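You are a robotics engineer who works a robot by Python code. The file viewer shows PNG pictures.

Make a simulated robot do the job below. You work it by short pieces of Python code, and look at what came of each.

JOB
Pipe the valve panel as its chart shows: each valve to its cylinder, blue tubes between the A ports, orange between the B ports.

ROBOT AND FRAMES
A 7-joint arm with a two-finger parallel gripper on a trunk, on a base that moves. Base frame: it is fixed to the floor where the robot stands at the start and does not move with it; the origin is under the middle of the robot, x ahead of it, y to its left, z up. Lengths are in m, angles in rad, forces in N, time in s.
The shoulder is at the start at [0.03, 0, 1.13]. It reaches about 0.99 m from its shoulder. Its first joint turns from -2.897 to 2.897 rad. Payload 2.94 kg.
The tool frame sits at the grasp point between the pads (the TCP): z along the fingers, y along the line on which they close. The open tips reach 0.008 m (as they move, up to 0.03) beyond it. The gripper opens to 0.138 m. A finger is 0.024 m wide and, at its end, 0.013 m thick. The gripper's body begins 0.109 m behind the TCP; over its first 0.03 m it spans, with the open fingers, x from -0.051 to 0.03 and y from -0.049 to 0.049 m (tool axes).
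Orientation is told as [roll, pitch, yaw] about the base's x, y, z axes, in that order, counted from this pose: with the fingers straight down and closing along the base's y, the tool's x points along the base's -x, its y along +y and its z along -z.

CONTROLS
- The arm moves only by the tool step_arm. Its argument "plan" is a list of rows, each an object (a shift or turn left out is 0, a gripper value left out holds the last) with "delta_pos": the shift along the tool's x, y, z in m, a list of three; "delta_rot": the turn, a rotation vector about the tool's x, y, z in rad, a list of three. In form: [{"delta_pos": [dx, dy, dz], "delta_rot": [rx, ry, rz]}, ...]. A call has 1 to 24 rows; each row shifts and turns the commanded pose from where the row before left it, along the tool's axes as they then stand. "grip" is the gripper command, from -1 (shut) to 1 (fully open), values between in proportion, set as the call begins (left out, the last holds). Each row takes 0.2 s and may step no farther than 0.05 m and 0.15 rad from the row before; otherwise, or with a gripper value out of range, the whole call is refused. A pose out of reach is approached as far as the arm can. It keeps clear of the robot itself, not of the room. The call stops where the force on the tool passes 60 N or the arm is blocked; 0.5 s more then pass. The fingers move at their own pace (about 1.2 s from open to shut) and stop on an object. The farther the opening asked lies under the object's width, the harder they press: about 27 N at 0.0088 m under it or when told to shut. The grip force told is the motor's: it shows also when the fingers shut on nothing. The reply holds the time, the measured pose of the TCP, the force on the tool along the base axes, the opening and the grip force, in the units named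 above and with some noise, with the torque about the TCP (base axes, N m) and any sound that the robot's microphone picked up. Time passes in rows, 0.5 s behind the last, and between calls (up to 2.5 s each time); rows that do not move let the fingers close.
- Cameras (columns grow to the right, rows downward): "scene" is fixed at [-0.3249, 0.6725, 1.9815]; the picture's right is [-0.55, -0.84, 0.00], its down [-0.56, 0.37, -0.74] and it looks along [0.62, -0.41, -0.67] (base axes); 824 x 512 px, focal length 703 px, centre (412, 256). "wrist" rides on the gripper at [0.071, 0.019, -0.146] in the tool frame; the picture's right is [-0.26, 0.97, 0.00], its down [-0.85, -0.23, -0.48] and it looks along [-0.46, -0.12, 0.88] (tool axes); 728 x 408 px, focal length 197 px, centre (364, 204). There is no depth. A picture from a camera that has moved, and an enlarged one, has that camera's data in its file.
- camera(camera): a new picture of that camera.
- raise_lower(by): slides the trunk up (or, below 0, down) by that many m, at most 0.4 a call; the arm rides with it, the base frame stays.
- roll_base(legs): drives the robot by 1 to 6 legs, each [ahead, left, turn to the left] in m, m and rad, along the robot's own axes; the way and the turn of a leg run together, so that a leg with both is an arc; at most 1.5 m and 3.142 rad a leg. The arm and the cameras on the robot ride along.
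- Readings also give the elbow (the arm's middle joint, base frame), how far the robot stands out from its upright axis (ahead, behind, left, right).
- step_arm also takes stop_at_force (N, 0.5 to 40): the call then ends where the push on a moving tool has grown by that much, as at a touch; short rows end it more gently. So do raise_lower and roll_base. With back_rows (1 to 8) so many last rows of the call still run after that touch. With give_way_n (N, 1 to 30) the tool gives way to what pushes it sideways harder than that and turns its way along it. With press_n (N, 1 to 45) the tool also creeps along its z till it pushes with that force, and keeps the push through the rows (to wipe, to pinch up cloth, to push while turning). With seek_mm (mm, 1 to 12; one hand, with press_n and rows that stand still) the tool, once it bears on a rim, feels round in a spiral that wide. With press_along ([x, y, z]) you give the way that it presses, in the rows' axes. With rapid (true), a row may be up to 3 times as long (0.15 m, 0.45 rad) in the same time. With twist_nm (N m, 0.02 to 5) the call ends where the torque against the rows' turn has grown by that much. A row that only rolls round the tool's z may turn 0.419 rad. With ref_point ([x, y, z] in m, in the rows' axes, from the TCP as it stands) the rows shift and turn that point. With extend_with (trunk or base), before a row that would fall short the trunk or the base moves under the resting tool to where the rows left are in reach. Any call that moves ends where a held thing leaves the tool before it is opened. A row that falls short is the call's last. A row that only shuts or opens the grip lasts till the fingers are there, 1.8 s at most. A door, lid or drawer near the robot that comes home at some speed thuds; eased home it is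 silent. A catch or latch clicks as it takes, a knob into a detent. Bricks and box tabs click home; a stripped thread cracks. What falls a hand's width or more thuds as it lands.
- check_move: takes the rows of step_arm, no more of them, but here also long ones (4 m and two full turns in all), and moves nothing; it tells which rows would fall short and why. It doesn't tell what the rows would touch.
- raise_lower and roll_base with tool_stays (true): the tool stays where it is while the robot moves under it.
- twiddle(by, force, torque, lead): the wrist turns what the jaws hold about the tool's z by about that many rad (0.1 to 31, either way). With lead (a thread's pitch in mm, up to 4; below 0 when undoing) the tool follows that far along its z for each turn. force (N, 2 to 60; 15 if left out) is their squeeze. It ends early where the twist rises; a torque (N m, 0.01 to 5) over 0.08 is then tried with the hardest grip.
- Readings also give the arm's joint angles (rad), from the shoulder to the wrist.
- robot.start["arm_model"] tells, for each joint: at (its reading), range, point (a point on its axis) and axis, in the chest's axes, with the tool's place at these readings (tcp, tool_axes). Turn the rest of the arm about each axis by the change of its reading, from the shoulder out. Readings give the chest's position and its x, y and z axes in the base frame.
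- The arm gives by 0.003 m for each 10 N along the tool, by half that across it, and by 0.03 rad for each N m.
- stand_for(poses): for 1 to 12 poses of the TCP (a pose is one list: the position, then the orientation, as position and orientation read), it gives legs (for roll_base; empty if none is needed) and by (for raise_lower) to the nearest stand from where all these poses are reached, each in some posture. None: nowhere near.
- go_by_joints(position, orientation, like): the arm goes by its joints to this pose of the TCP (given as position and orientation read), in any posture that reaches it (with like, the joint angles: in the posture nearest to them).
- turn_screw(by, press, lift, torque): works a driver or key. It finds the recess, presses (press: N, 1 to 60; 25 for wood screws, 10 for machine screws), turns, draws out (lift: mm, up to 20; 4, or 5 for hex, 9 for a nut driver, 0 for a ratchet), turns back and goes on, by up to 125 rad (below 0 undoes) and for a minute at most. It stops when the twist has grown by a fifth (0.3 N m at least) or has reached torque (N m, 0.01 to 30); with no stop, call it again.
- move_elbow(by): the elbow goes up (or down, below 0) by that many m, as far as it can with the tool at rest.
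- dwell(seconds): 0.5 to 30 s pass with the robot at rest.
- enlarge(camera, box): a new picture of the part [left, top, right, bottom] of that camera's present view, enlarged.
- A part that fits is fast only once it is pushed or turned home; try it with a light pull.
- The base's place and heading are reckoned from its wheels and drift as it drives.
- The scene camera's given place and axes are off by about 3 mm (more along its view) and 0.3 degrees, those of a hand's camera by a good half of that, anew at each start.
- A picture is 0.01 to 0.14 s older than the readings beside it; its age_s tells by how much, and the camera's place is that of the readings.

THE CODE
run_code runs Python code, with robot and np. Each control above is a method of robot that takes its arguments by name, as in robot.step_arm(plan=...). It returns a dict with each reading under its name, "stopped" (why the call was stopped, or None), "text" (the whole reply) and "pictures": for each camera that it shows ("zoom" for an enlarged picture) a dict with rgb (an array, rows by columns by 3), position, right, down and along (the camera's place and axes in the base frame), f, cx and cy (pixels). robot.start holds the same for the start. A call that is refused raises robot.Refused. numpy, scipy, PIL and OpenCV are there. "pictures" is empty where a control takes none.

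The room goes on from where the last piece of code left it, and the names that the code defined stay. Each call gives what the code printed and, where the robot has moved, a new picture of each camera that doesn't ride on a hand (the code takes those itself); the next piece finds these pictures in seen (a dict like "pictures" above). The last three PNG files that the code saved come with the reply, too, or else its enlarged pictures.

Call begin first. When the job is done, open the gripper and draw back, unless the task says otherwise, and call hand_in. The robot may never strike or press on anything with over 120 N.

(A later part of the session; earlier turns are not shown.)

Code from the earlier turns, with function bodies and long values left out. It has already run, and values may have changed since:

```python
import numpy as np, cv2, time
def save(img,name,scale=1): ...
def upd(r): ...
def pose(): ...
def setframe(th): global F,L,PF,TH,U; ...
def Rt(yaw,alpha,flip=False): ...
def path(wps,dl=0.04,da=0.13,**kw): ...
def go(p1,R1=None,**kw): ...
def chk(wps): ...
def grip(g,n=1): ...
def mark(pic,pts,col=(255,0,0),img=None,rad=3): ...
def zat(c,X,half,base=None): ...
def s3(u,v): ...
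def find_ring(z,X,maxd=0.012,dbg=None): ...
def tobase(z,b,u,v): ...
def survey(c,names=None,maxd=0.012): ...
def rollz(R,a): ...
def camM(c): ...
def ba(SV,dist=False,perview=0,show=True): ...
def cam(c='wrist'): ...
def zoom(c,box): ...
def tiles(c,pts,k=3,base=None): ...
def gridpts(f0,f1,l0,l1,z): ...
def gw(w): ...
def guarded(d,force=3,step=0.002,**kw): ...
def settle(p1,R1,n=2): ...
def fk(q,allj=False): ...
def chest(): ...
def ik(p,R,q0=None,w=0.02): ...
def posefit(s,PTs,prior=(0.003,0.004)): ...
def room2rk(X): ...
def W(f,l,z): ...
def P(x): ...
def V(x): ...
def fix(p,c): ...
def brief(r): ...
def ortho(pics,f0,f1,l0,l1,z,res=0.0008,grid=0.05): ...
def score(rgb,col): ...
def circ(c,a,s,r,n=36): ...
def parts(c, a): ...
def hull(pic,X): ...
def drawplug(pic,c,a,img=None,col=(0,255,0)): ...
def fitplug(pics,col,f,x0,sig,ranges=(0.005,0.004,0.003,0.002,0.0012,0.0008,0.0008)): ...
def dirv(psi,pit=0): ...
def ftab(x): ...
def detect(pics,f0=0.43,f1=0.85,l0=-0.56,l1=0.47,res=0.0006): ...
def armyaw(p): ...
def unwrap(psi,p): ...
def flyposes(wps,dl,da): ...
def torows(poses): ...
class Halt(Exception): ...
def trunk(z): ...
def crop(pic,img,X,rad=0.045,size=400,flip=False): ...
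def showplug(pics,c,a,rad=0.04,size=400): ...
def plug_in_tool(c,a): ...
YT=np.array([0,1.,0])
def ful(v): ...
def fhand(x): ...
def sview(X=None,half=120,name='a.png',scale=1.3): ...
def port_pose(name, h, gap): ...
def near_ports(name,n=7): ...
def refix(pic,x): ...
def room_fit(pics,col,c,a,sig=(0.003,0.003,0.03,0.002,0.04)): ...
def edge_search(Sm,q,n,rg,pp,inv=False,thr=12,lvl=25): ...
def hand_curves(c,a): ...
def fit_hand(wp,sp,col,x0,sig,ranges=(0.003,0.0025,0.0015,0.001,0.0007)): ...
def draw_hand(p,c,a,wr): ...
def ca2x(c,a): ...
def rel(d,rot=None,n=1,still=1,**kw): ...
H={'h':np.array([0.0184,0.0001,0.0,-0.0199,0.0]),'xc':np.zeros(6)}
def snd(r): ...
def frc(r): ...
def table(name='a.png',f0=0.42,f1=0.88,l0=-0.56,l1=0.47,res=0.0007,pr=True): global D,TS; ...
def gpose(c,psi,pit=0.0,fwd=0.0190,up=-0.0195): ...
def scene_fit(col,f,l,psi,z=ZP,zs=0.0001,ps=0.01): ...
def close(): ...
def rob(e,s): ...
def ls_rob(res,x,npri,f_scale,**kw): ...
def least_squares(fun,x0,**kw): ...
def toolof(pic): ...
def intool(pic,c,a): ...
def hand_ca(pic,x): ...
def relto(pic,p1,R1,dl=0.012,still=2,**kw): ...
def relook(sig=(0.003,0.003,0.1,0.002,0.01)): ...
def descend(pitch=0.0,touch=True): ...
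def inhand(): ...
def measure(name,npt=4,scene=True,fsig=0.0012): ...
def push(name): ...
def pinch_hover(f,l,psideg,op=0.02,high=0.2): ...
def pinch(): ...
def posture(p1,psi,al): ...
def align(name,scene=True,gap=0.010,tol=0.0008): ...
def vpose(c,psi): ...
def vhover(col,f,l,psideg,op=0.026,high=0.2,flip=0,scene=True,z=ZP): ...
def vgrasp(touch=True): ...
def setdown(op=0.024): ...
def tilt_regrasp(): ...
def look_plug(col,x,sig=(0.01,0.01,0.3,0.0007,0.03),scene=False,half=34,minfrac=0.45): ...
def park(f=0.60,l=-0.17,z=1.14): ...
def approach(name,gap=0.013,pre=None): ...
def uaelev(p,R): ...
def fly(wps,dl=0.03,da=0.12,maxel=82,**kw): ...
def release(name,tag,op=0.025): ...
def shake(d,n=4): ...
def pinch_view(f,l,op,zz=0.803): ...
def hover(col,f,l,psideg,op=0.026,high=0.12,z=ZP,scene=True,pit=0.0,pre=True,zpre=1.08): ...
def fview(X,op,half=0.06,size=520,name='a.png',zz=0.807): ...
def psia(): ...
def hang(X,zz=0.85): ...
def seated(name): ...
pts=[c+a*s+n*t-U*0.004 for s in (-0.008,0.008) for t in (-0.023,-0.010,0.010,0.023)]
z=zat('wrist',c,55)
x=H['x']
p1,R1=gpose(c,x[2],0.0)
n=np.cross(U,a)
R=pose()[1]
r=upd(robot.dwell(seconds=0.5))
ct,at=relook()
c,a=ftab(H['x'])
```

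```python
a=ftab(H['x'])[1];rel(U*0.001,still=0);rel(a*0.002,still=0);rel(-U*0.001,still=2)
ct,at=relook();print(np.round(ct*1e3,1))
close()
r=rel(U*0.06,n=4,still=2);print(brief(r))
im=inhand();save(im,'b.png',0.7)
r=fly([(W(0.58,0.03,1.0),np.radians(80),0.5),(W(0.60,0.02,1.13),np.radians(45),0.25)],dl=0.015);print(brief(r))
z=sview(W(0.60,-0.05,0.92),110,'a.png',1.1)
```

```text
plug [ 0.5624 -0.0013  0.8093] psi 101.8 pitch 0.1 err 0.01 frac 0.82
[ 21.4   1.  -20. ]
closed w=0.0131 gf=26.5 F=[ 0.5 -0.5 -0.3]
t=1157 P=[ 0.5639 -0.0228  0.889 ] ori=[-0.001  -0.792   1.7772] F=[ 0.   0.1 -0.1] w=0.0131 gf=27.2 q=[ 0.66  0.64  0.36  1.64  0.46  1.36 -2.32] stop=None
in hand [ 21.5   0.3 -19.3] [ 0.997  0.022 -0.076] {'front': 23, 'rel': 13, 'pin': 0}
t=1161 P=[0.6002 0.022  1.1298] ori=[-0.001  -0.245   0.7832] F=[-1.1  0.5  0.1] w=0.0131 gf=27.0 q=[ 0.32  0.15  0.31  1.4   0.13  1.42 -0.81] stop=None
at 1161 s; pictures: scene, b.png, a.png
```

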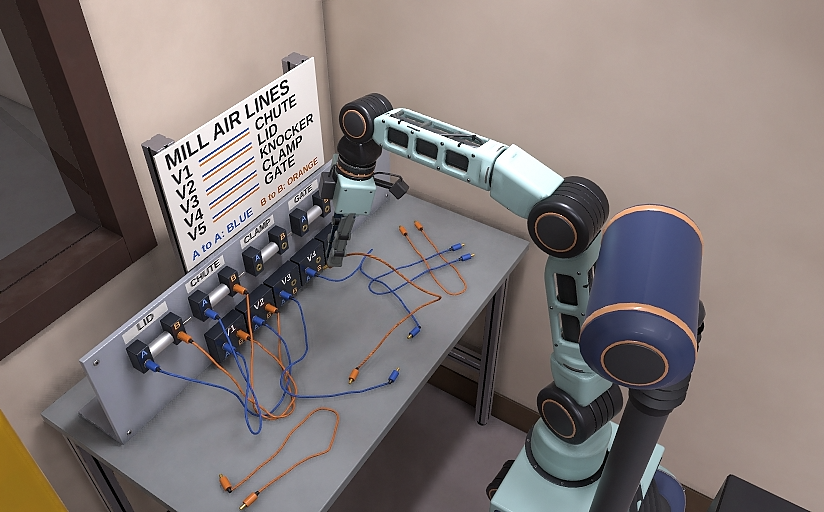

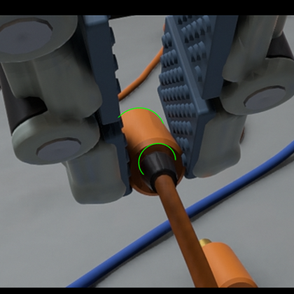

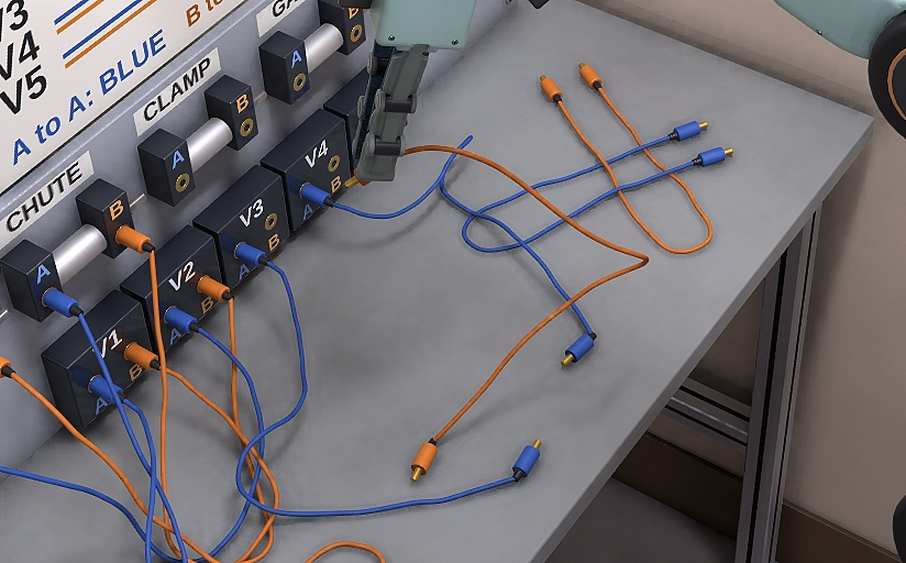

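```python
trunk(1.22)
r=fly([(W(0.595,-0.01,1.385),np.radians(0),0.1),(W(0.575,-0.07,1.385),np.radians(-30),0.05)],dl=0.008,da=0.06);r=upd(robot.dwell(seconds=4));print(brief(r))
hang(W(0.54,-0.05,0.86))
```

```text
t=1174 P=[ 0.5739 -0.0707  1.3873] ori=[-0.007  -0.051  -0.5248] F=[-1.2 -0.5 -0.4] w=0.0131 gf=27.1 q=[ 0.22  0.21  0.11  1.19 -0.05  1.7   0.4 ] stop=None
marks [[0.515, -0.075, 0.85], [0.515, -0.025, 0.85], [0.565, -0.075, 0.85], [0.565, -0.025, 0.85]] [[266.0, 171.0], [310.0, 119.0], [311.0, 219.0], [355.0, 170.0]]
at 1174 s; pictures: scene, a.png
```

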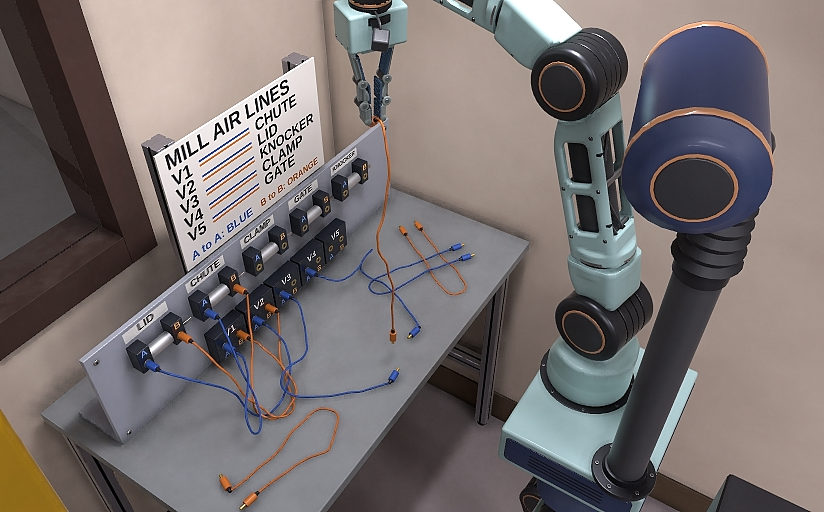

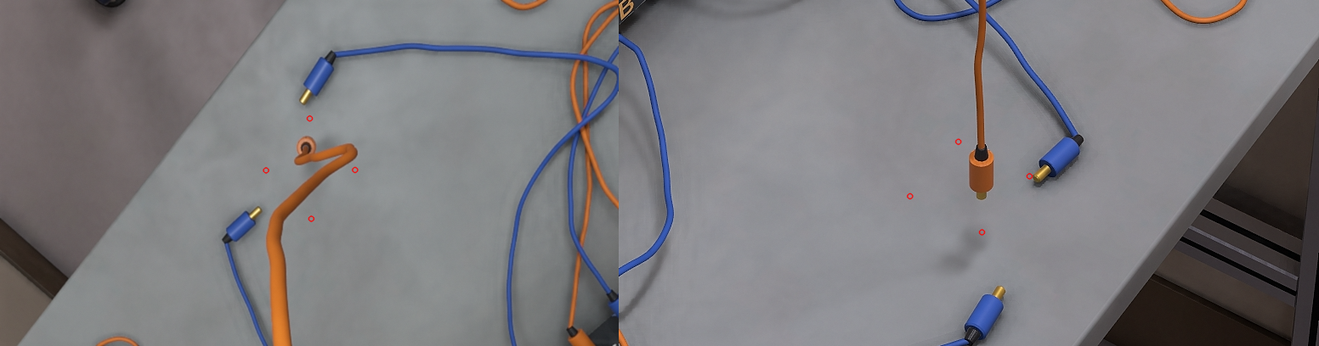

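```python
r=fly([(W(0.585,-0.105,1.37),np.radians(-30),0.05)],dl=0.006);r=upd(robot.dwell(seconds=2))
r=fly([(W(0.585,-0.10,1.335),np.radians(-30),0.05),(W(0.585,-0.03,1.31),np.radians(-30),0.05),(W(0.585,0.07,1.24),np.radians(-40),0.1),(W(0.61,0.13,1.15),np.radians(-50),0.2)],dl=0.01);print(brief(r))
r=upd(robot.raise_lower(by=-0.10))
r=upd(robot.raise_lower(by=float(0.98-chest()[0][2]),tool_stays=True))
r=fly([(W(0.625,0.08,0.99),np.radians(-40),0.35),(W(0.665,-0.04,0.97),np.radians(-15),0.55),(W(0.69,-0.067,0.95),0,0.7)],dl=0.012);print(brief(r))
z=sview(W(0.62,0.0,0.85),100,'a.png',1.1)
```

```text
t=1186 P=[0.6108 0.1287 1.1498] ori=[ 0.001  -0.201  -0.8728] F=[ 0.5 -0.  -1.1] w=0.0131 gf=26.7 q=[-0.19  0.37  0.22  1.68 -0.31  1.06  1.41] stop=None
t=1196 P=[ 0.6908 -0.0679  0.951 ] ori=[-0.002  -0.7     0.0032] F=[ 0.7 -1.   0.2] w=0.0131 gf=26.7 q=[ 0.49  0.18  0.36  2.01  0.16  0.27 -0.3 ] stop=None
at 1195 s; pictures: scene, a.png
```

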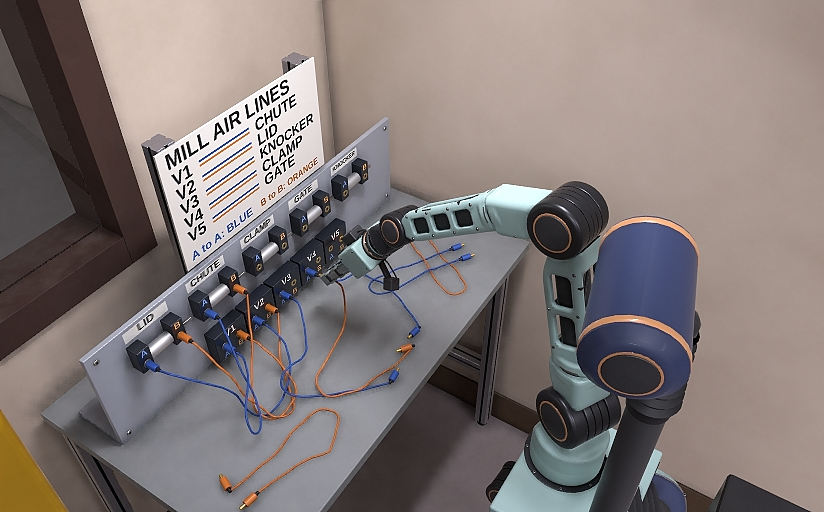

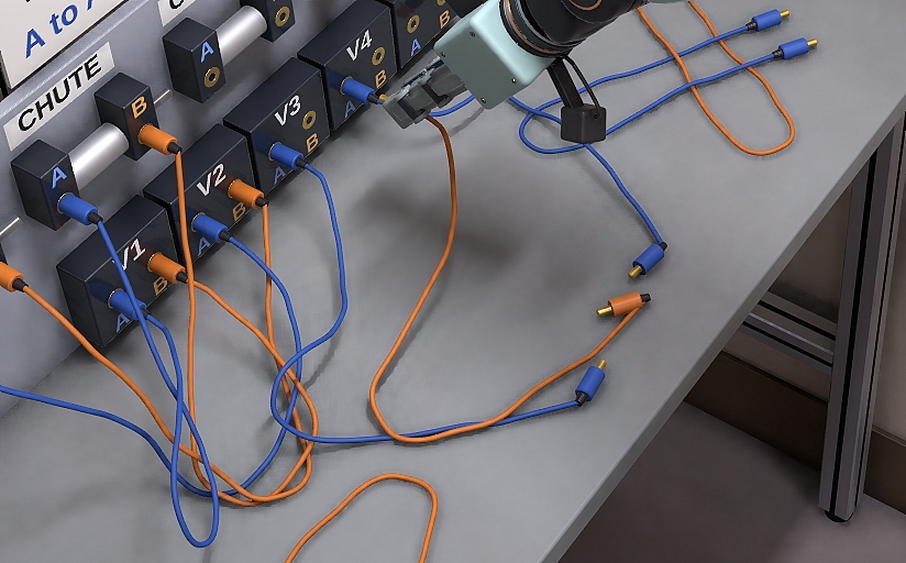

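```python
r=upd(robot.raise_lower(by=float(0.95-chest()[0][2]),tool_stays=True))
H['h'][0]=0.0195
approach('V3B');align('V3B',scene=False)
i1=H['img'];e=H['err'].copy()
measure('V3B',scene=True);H['err']=e
save(np.vstack([i1,H['img']]),'a.png',0.9)
```

```text
t=1201 P=[ 0.7596 -0.0667  0.8769] ori=[ 0.002  -0.785   0.0072] F=[0.1 0.5 0. ] w=0.0131 gf=27.3 q=[ 0.4   0.39  0.31  1.9   0.1   0.09 -0.28] stop=None
V3B rings 3 0.04 camoff [ 0.4 -0.4 -0.4] {'front': 22, 'rel': 28, 'pin': 0} tip-port mm [-12.5   3.6  -0.4] yaw/pitch 0.016 0.007 in hand [ 19.8   0.7 -19.6]
V3B rings 3 0.03 camoff [ 0.2 -0.2  0.9] {'front': 22, 'rel': 27, 'pin': 0} tip-port mm [-10.8  -0.7   0.5] yaw/pitch 0.017 0.008 in hand [ 19.8   0.7 -19.6]
V3B rings 3 0.01 camoff [ 0.3  1.4 -0.2] {'front': 22, 'rel': 27, 'pin': 0} tip-port mm [-8.8 -0.7 -0.3] yaw/pitch 0.017 0.008 in hand [ 19.8   0.7 -19.6]
V3B rings 3 0.01 camoff [ 0.3  1.4 -0.2] {'front': 22, 'rel': 27, 'pin': 32} tip-port mm [-8.4 -0.6 -0.4] yaw/pitch 0.020 0.008 in hand [ 20.2   0.7 -19.7]
at 1202 s; pictures: scene, a.png
```

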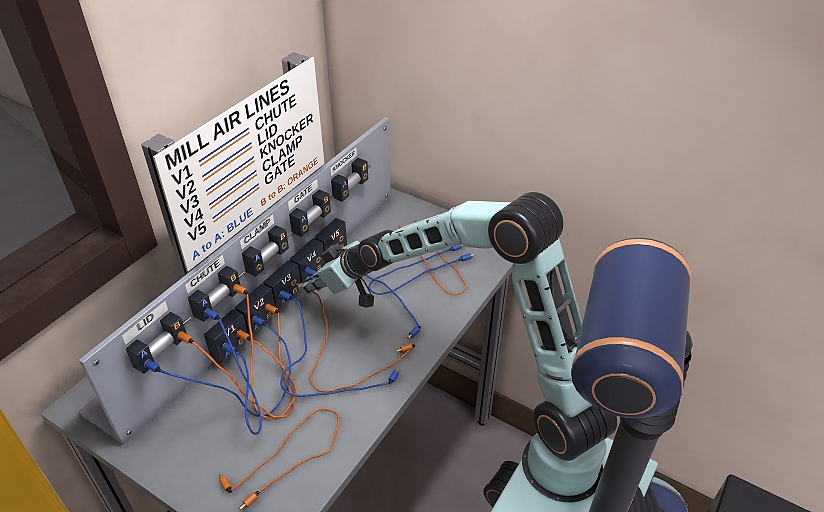

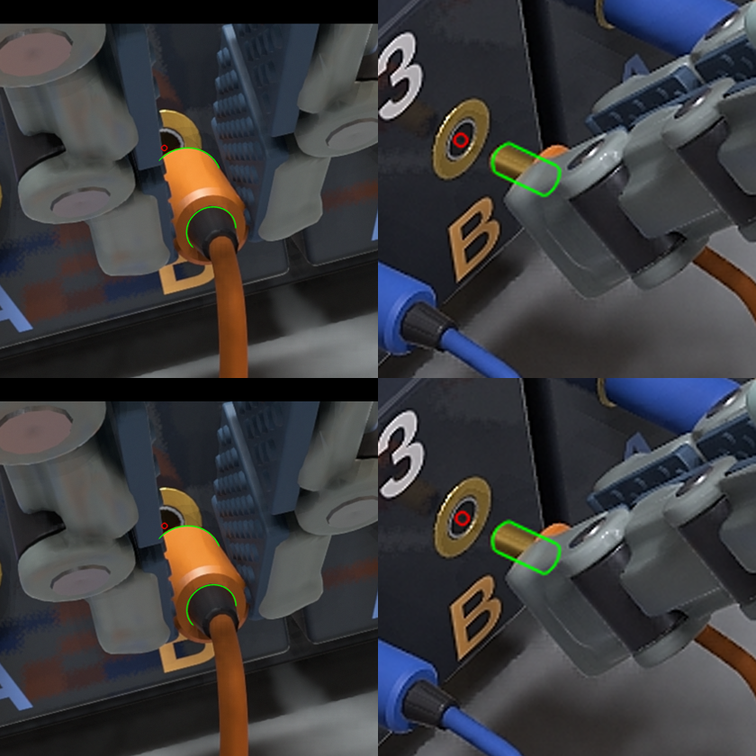

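```python
rel(PF@np.array([0,0.0005,0.0003]),still=1)
push('V3B');save(seated('V3B'),'b.png',0.7)
release('V3B','O2');park();table(l0=-0.40,l1=0.42)
```

```text
['769:[0, 0, 0]', '770:[-1, 0, 0]', '771:[-6, 1, 1]', '771:[-8, 0, 1]']
Traceback (most recent call last):
  File "code140", line 2, in <module>
    push('V3B');save(seated('V3B'),'b.png',0.7)
    ~~~~^^^^^^^
  File "code38", line 48, in push
    print(log);rel(-F*(g+depth),n=3);raise Halt('missed the hole')
                                     ^^^^^^^^^^^^^^^^^^^^^^^^^^^^^
Halt: missed the hole
at 1208 s; pictures: scene
```

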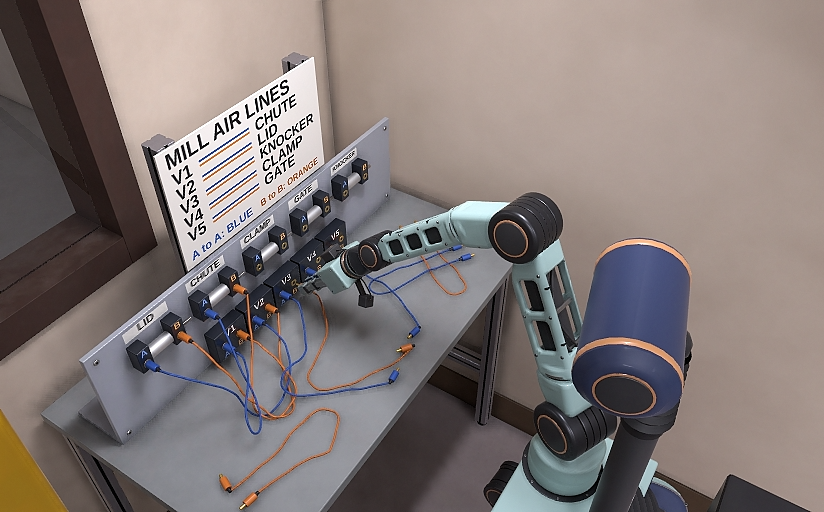

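```python
measure('V3B',scene=True);measure('V3B',scene=True)
e=H['err'];rel(PF@np.array([-0.004-e[0],-e[1],-e[2]]),n=2,still=3)
measure('V3B',scene=True);i1=H['img']
upd(robot.dwell(seconds=0.5));measure('V3B',scene=True)
save(i1,'a.png')
```

```text
V3B rings 3 0.03 camoff [-0.2 -0.2 -0.6] {'front': 22, 'rel': 28, 'pin': 31} tip-port mm [-7.7 -0.4 -0.7] yaw/pitch 0.016 0.008 in hand [ 20.1   0.7 -19.7]
V3B rings 3 0.03 camoff [-0.2 -0.2 -0.6] {'front': 23, 'rel': 27, 'pin': 31} tip-port mm [-7.8 -0.3 -0.6] yaw/pitch 0.016 0.008 in hand [ 20.1   0.7 -19.7]
V3B rings 3 0.03 camoff [ 0.5  1.  -1.1] {'front': 23, 'rel': 28, 'pin': 24} tip-port mm [-3.1  0.2 -1.3] yaw/pitch 0.015 0.020 in hand [ 21.7   0.5 -20.3]
V3B rings 3 0.03 camoff [ 0.5  0.9 -1.1] {'front': 23, 'rel': 28, 'pin': 24} tip-port mm [-3.1  0.1 -1.3] yaw/pitch 0.015 0.020 in hand [ 21.7   0.5 -20.3]
at 1210 s; pictures: scene, a.png
```

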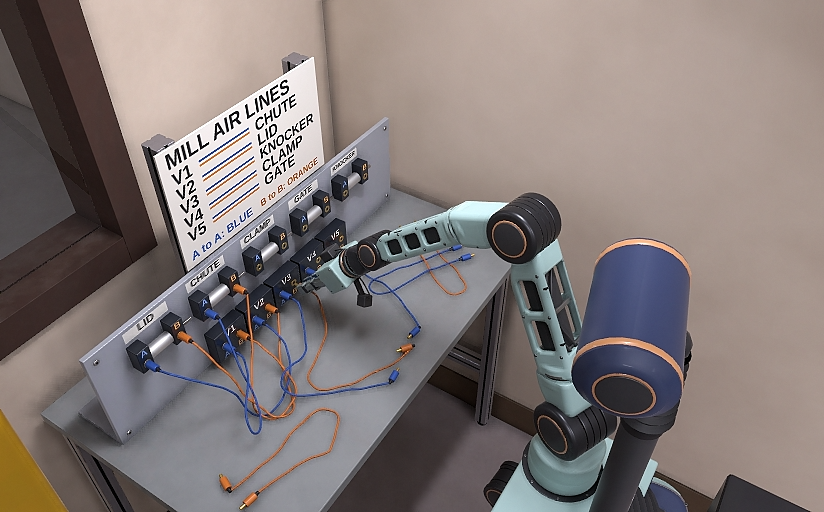

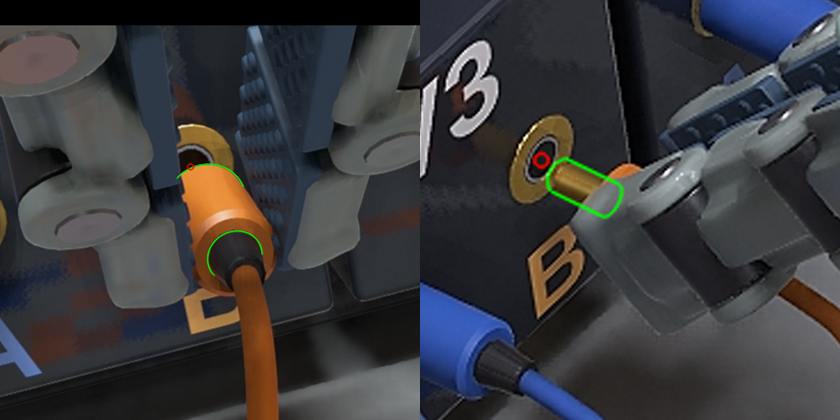

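```python
H['h'][0]=0.0215;H['h'][3]=-0.0203
rel(PF@np.array([-0.001,0,0.0013]),still=3)
e,_,_=measure('V3B',scene=True);i1=H['img']
if np.hypot(e[1],e[2])>0.0007:
    rel(PF@np.array([0,-e[1]*0.7,-e[2]*0.7]),still=3);e,_,_=measure('V3B',scene=True);i1=H['img']
save(i1,'a.png',0.8)
push('V3B');save(seated('V3B'),'b.png',0.7)
```

```text
V3B rings 3 0.02 camoff [-0.   0.2  0.2] {'front': 23, 'rel': 30, 'pin': 26} tip-port mm [-3.8  0.3  0.8] yaw/pitch 0.016 0.011 in hand [ 21.3   0.5 -20.2]
V3B rings 3 0.02 camoff [ 0.3 -0.3 -0.7] {'front': 23, 'rel': 30, 'pin': 24} tip-port mm [-3.8 -0.3  0.5] yaw/pitch 0.016 0.017 in hand [ 22.4   0.4 -20.5]
767:[0, 0, 0] 769:[0, 0, 0] 770:[0, 0, 0] 772:[-1, -1, 0] 773:[-3, -3, 0] 775:[-4, -2, 1] 776:[-6, -2, 0] 777:[-8, -2, 1] 777:[-11, -1, 2] 780:[-9, 0, 1] 782:[-9, 0, 1]* 782:[-12, 1, 1] 783:[-16, 0, 0] snap True cmd depth 22
pull 782:[-2, 1, -1] 782:[0, 2, -4] 782:[1, 2, -3] 782:[3, 3, -2] 782:[6, 3, -4] w 0.0126
at 1231 s; pictures: scene, a.png, b.png
```

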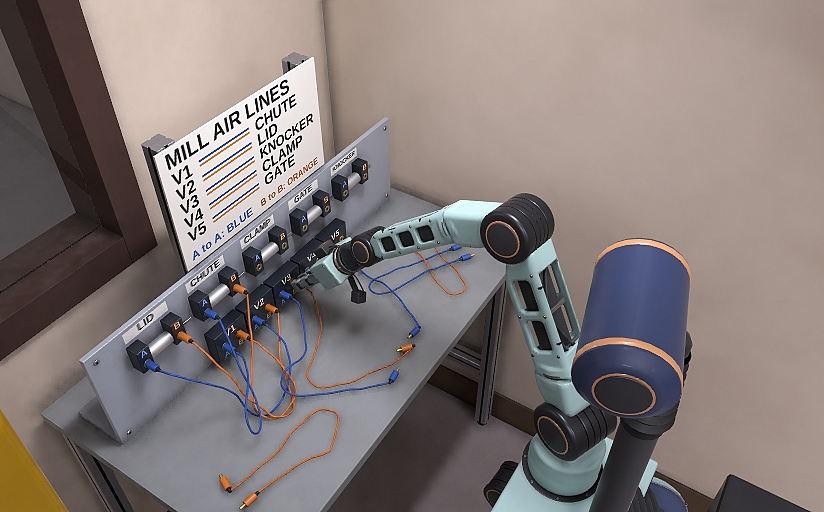

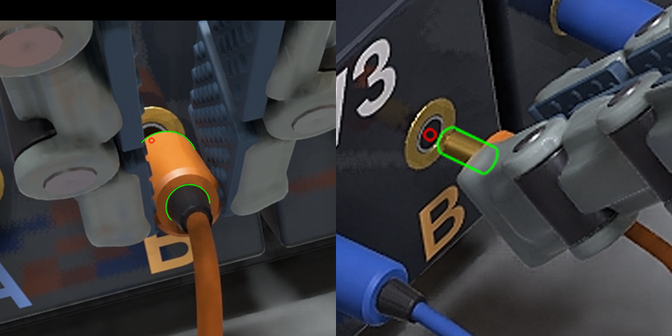

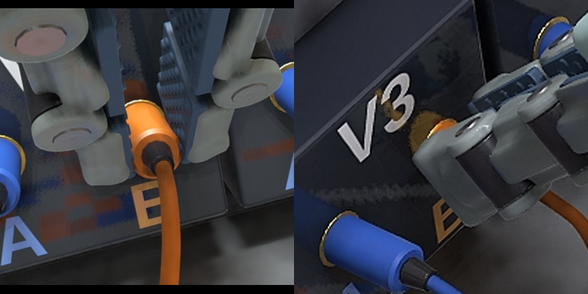

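```python
release('V3B','O2');park();table(l0=-0.40,l1=0.42)
```

```text
released [ 0.5 -0.4  0.6]
posture t=1236 P=[ 0.6011 -0.1698  1.14  ] ori=[ 0.001  -0.353   0.0032] F=[ 0.5 -0.8  0.4] w=0.0252 gf=0.1 q=[ 0.5   0.14  0.1   1.25  0.12  1.42 -0.4 ] stop=None
b 0.528 -0.133 84; b 0.500 -0.006 -83; o 0.844 0.081 -10; o 0.844 -0.014 -20; o 0.844 -0.108 -23; o 0.626 0.365 -21; o 0.564 0.365 83; o 0.518 -0.082 52
at 1237 s; pictures: scene, a.png
```

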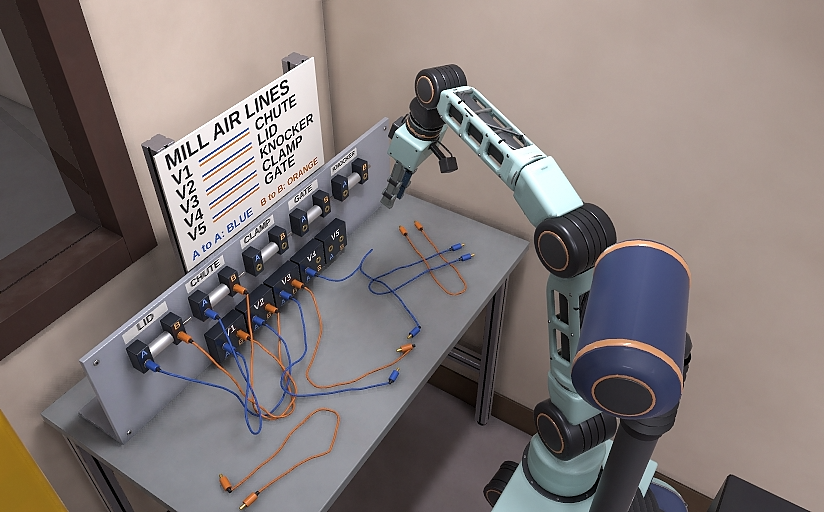

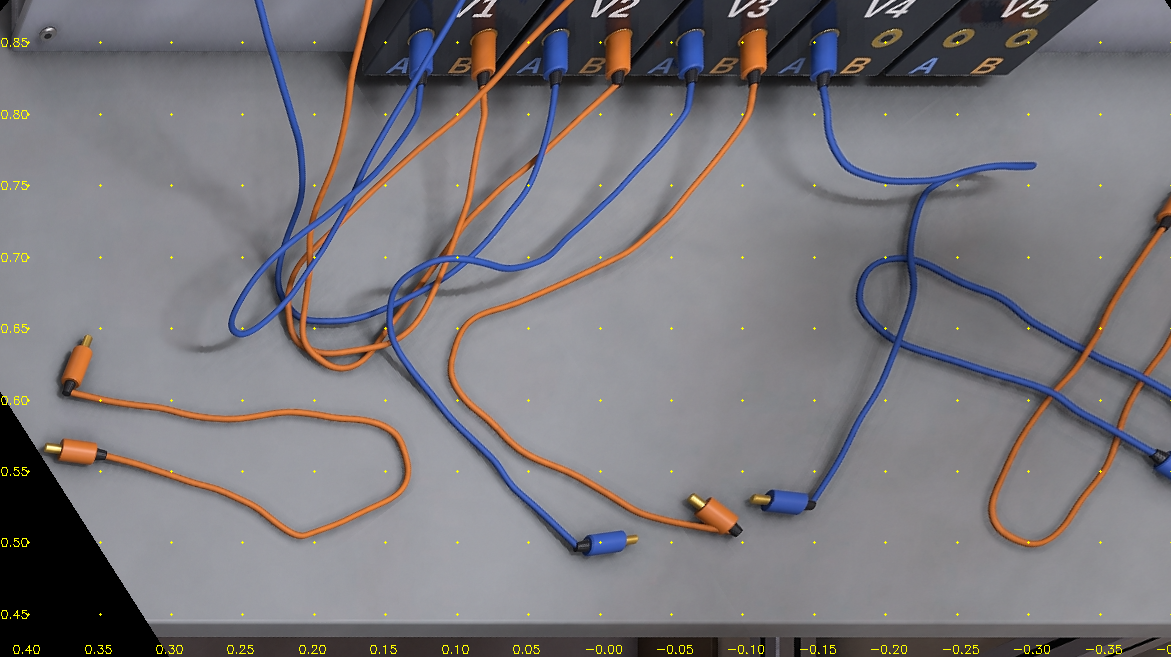

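```python
GF=0.020
trunk(1.0)
hover('b',0.528,-0.133,84)
i1=H['img']
descend()
save(np.hstack([i1[:,:420],H['img'][:,:840]]),'a.png',0.85)
```

```text
scene plug [ 0.5285 -0.1296  0.8068] psi 84.2 pitch 0.6 err 0.10 frac 0.99
t=1243 P=[ 0.5291 -0.1477  0.8715] ori=[ 0.003  -0.786   1.4632] F=[1.5 0.1 0.6] w=0.0252 gf=0.1 q=[ 0.84  0.62  0.17  1.7   0.55  1.35 -2.41] stop=None
plug [ 0.5273 -0.126   0.8078] psi 83.3 pitch 0.2 err 0.09 frac 0.81
plug [ 0.5277 -0.1279  0.809 ] psi 83.3 pitch 0.1 err 0.03 frac 0.76
plug [ 0.5274 -0.1277  0.8098] psi 83.4 pitch 0.1 err 0.02 frac 0.73
touch in tool [ 17.5   0.  -20.3] [1.    0.001 0.007]
plug [ 0.5272 -0.1273  0.8092] psi 83.4 pitch 0.1 err 0.01 frac 0.74
adjusted [ 19.3  -0.9 -20.2] [1.    0.    0.007]
at 1249 s; pictures: scene, a.png
```

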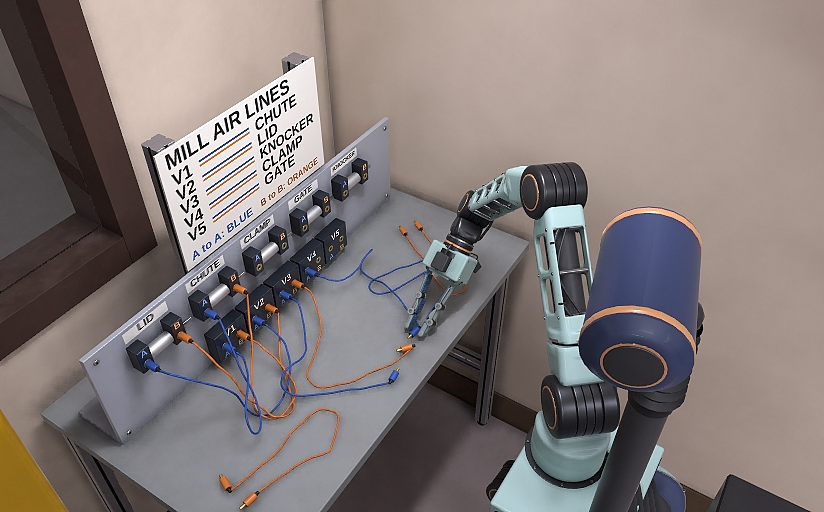

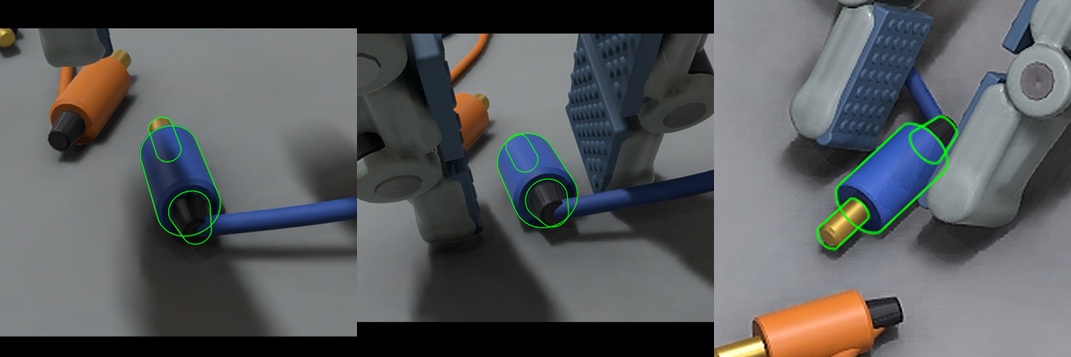

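```python
close()
r=rel(U*0.06,n=4,still=2);print(brief(r))
im=inhand();save(im,'b.png',0.7)
r=fly([(W(0.56,-0.06,1.0),np.radians(70),0.55),(W(0.60,0.0,1.12),np.radians(40),0.35)],dl=0.015);print(brief(r))
z=sview(W(0.66,-0.12,0.92),110,'a.png',1.1)
```

```text
closed w=0.0129 gf=26.9 F=[-0.1 -0.1 -0.2]
t=1252 P=[ 0.5231 -0.1467  0.8902] ori=[-0.004  -0.779   1.4592] F=[ 0.2 -0.4 -0.2] w=0.0129 gf=27.3 q=[ 0.86  0.57  0.18  1.71  0.55  1.38 -2.4 ] stop=None
in hand [ 19.3   0.1 -20.7] [ 0.998  0.016 -0.058] {'front': 23, 'rel': 15, 'pin': 0}
t=1256 P=[ 0.6014 -0.0007  1.1191] ori=[ 0.006  -0.353   0.6982] F=[ 0.   0.  -0.2] w=0.0129 gf=26.9 q=[ 0.41  0.09  0.29  1.52  0.25  1.3  -0.87] stop=None
at 1256 s; pictures: scene, b.png, a.png
```

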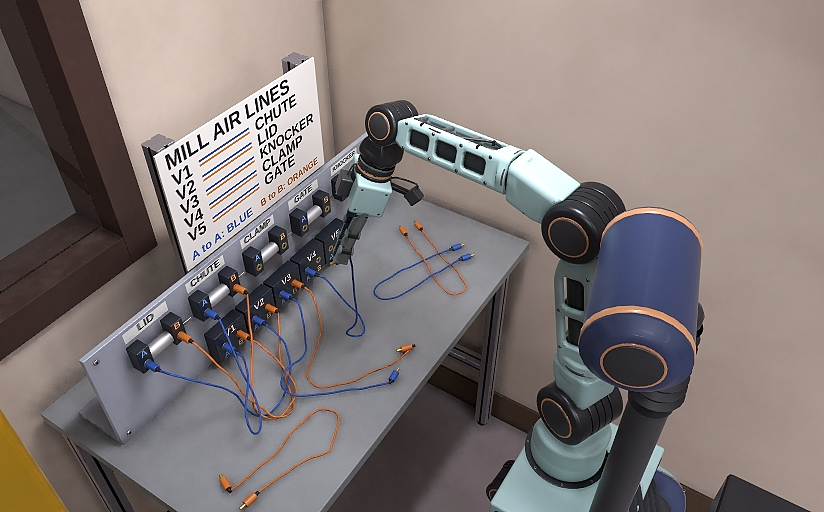

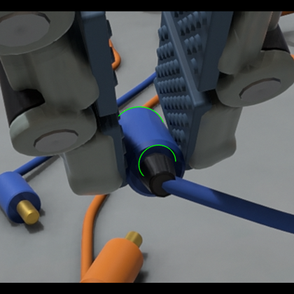

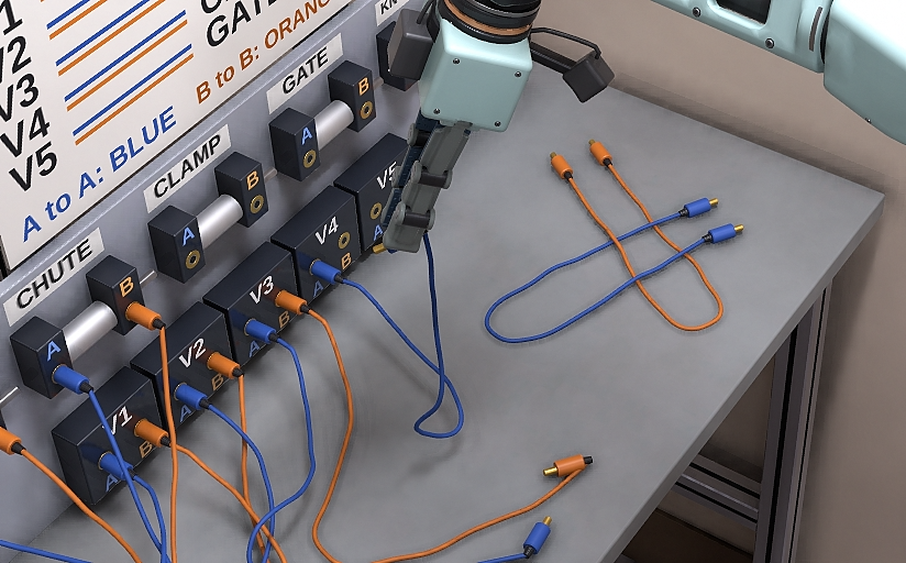

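```python
r=fly([(W(0.68,0.02,1.09),0,0.6)],dl=0.015)
approach('CLAMPA');align('CLAMPA')
save(H['img'],'a.png',0.9)
```

```text
t=1263 P=[0.7602 0.0186 0.9965] ori=[ 0.003  -0.784  -0.0008] F=[-0.2  0.1 -0.6] w=0.0129 gf=26.8 q=[ 0.13  0.27  0.21  1.83 -0.32  0.27  0.32] stop=None
CLAMPA rings 4 0.02 camoff [ 0.8  0.3 -0.1] {'front': 23, 'rel': 30, 'pin': 20} tip-port mm [-13.3  -1.6  -1.9] yaw/pitch 0.000 0.017 in hand [ 17.8   0.6 -21. ]
CLAMPA rings 4 0.01 camoff [-1.  -0.5 -0.1] {'front': 23, 'rel': 30, 'pin': 20} tip-port mm [-10.    0.8  -0.1] yaw/pitch 0.003 0.019 in hand [ 17.7   0.7 -20.9]
at 1264 s; pictures: scene, a.png
```

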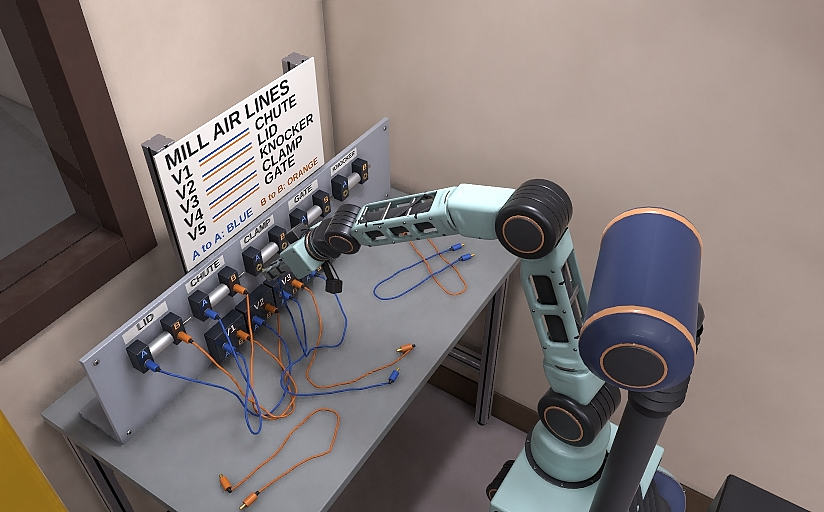

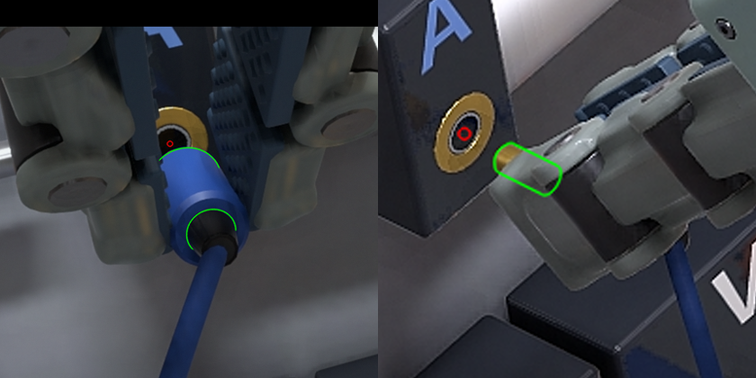

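```python
rel(PF@np.array([0,-0.0005,0.0002]),still=1)
push('CLAMPA');save(seated('CLAMPA'),'b.png',0.7)
release('CLAMPA','B3');park();table(l0=-0.50,l1=0.42)
```

```text
770:[0, 0, 0] 773:[0, 0, 0] 776:[-1, -1, 1] 776:[-3, -1, 0] 777:[-4, -1, 0] 778:[-6, 0, 0] 780:[-9, 0, 0] 780:[-10, 0, 0] 783:[-9, 0, 0]* 784:[-10, -1, 1] 784:[-13, -1, 1] 785:[-17, 0, 2] snap True cmd depth 20
pull 784:[-3, 0, 0] 784:[-2, -1, -2] 784:[1, 0, -1] 784:[4, 0, 0] w 0.0129
released [ 0.3  0.3 -0.3]
posture t=1287 P=[ 0.6012 -0.1711  1.1411] ori=[ 0.     -0.352  -0.0018] F=[-0.9  0.1  0.6] w=0.0251 gf=0.1 q=[ 0.42  0.11  0.01  1.43  0.14  1.28 -0.43] stop=None
b 0.590 -0.426 -120; b 0.552 -0.406 -124; b 0.500 -0.006 -83; o 0.844 0.081 -9; o 0.844 -0.014 -16; o 0.845 -0.108 -15; o 0.740 -0.407 -31; o 0.717 -0.446 -29; o 0.626 0.365 -21; o 0.564 0.365 83; o 0.518 -0.082 52
at 1287 s; pictures: scene, b.png, a.png
```

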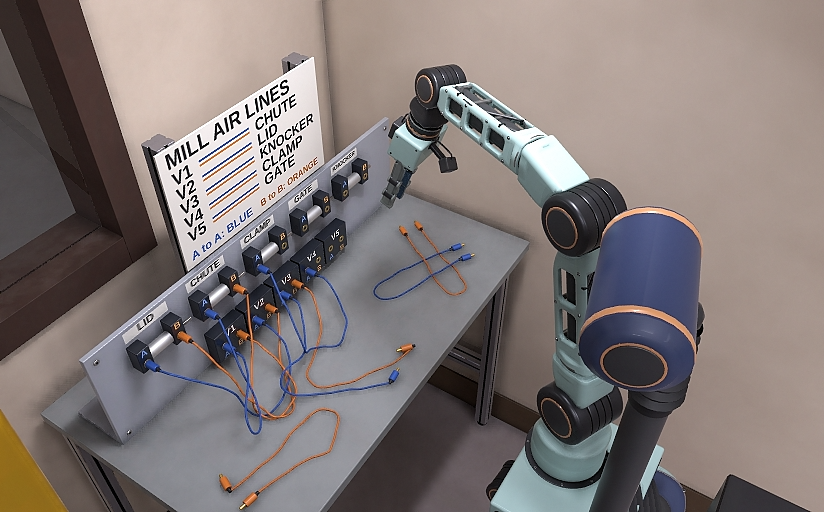

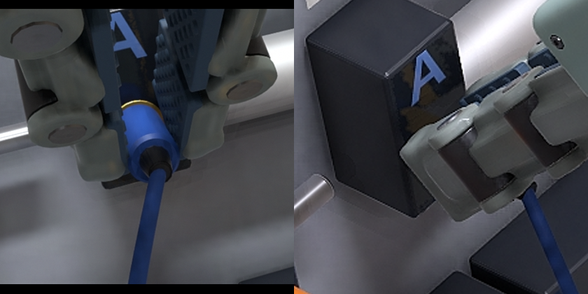

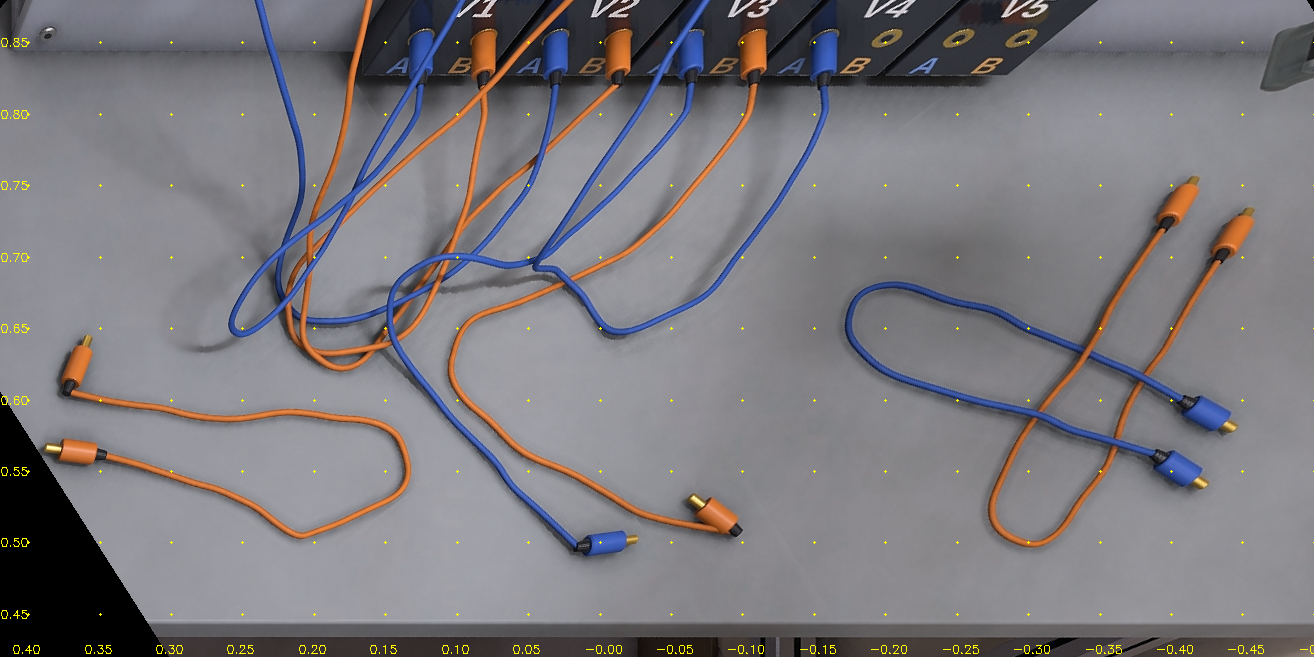

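```python
trunk(1.03)
fly([(W(0.60,0.1,1.15),np.radians(40),0.25)])
hover('o',0.564,0.365,83,zpre=1.12)
i1=H['img']
descend()
save(np.hstack([i1[:,:420],H['img'][:,:840]]),'a.png',0.85)
```

```text
scene plug [0.5638 0.3649 0.8068] psi 82.3 pitch 0.0 err 0.05 frac 0.88
t=1294 P=[0.5596 0.3469 0.8711] ori=[ 0.002  -0.782   1.4422] F=[0.5 0.6 0.8] w=0.0251 gf=0.0 q=[ 0.34  0.73  0.89  1.98  0.52  0.32 -1.61] stop=None
plug [0.5634 0.3654 0.81  ] psi 82.0 pitch -0.5 err 0.05 frac 0.95
plug [0.5624 0.3658 0.8103] psi 82.0 pitch -0.8 err 0.02 frac 0.96
plug [0.5628 0.3653 0.8096] psi 82.0 pitch -0.8 err 0.01 frac 0.92
touch in tool [ 19.3  -0.5 -19.6] [ 1.     0.002 -0.018]
at 1299 s; pictures: scene, a.png
```

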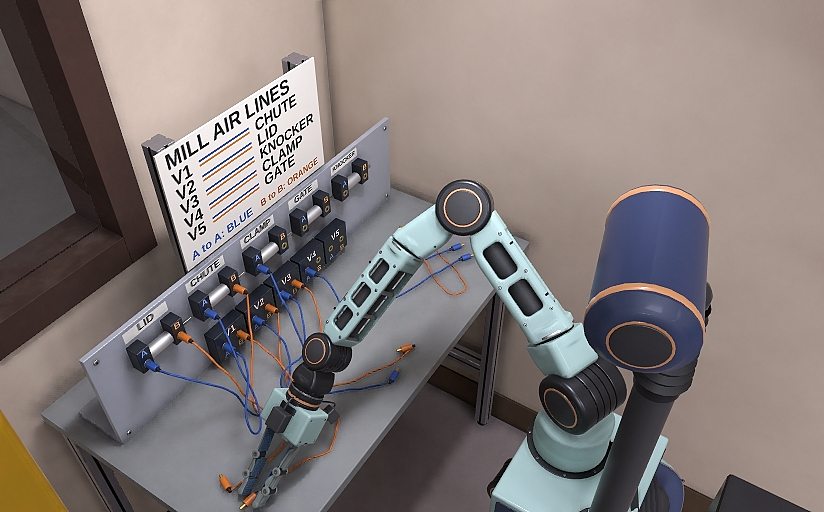

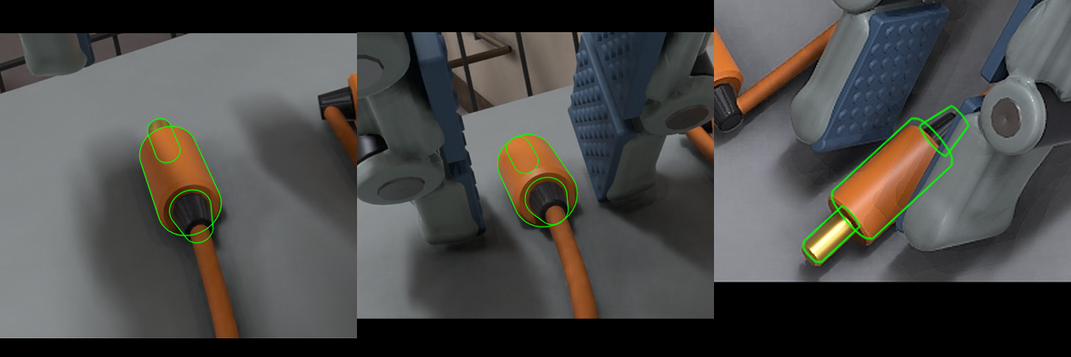

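```python
close()
r=rel(U*0.06,n=4,still=2);print(brief(r))
im=inhand();save(im,'b.png',0.6)
r=fly([(W(0.56,0.33,1.02),np.radians(75),0.5),(W(0.57,0.31,1.18),np.radians(50),0.2)],dl=0.015);print(brief(r))
trunk(1.22)
r=fly([(W(0.585,0.28,1.42),np.radians(20),0.15)],dl=0.008,da=0.06);r=upd(robot.dwell(seconds=3));print(brief(r))
```

```text
closed w=0.0135 gf=27.3 F=[-0.  -0.1 -0.1]
t=1302 P=[0.5605 0.3475 0.8908] ori=[-0.005  -0.791   1.4312] F=[ 0.2 -0.8 -0.2] w=0.0135 gf=27.3 q=[ 0.36  0.68  0.92  1.99  0.51  0.33 -1.57] stop=None
in hand [ 19.5   0.7 -19.8] [0.999 0.027 0.021] {'front': 22, 'rel': 25, 'pin': 0}
t=1306 P=[0.5689 0.3081 1.1781] ori=[ 0.001  -0.198   0.8802] F=[ 0.2  0.5 -0.2] w=0.0135 gf=27.3 q=[-0.26  0.37  0.48  1.07 -0.13  1.54 -0.19] stop=None
t=1315 P=[0.5849 0.2784 1.4198] ori=[-0.001  -0.153   0.3512] F=[-0.2  0.6  0. ] w=0.0135 gf=26.9 q=[-0.4   0.48  0.35  0.72 -0.22  1.82  0.28] stop=None
at 1315 s; pictures: scene, b.png
```

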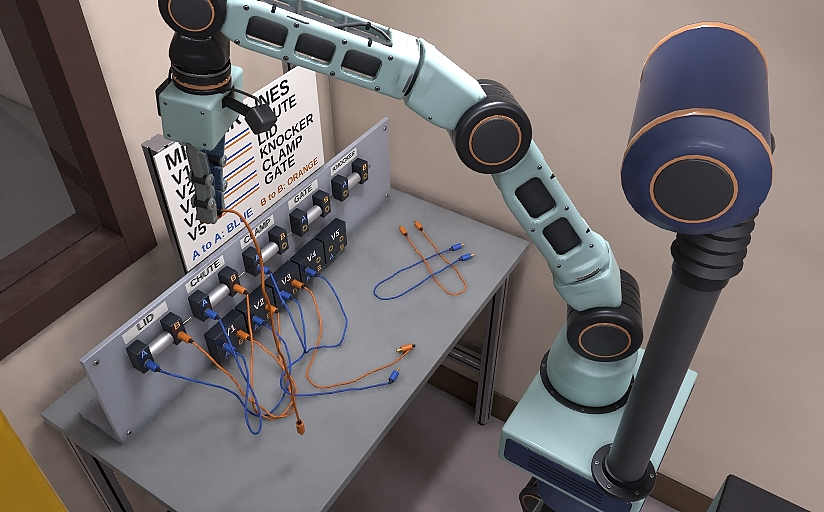

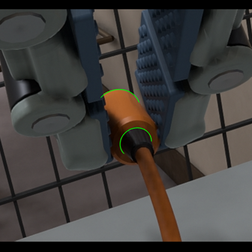

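```python
r=fly([(W(0.595,0.0,1.42),np.radians(0),0.12),(W(0.60,-0.24,1.41),np.radians(-25),0.1)],dl=0.012,da=0.06);r=upd(robot.dwell(seconds=4));print(brief(r))
hang(W(0.55,-0.22,0.87))
```

```text
t=1329 P=[ 0.6006 -0.2375  1.4115] ori=[-0.006  -0.106  -0.4348] F=[-0.1 -0.1  0.1] w=0.0135 gf=26.5 q=[ 0.43  0.47 -0.04  0.74  0.02  1.83 -0.04] stop=None
marks [[0.525, -0.245, 0.85], [0.525, -0.195, 0.85], [0.575, -0.245, 0.85], [0.575, -0.195, 0.85]] [[265.0, 169.0], [312.0, 119.0], [308.0, 224.0], [355.0, 177.0]]
at 1329 s; pictures: scene, a.png
```

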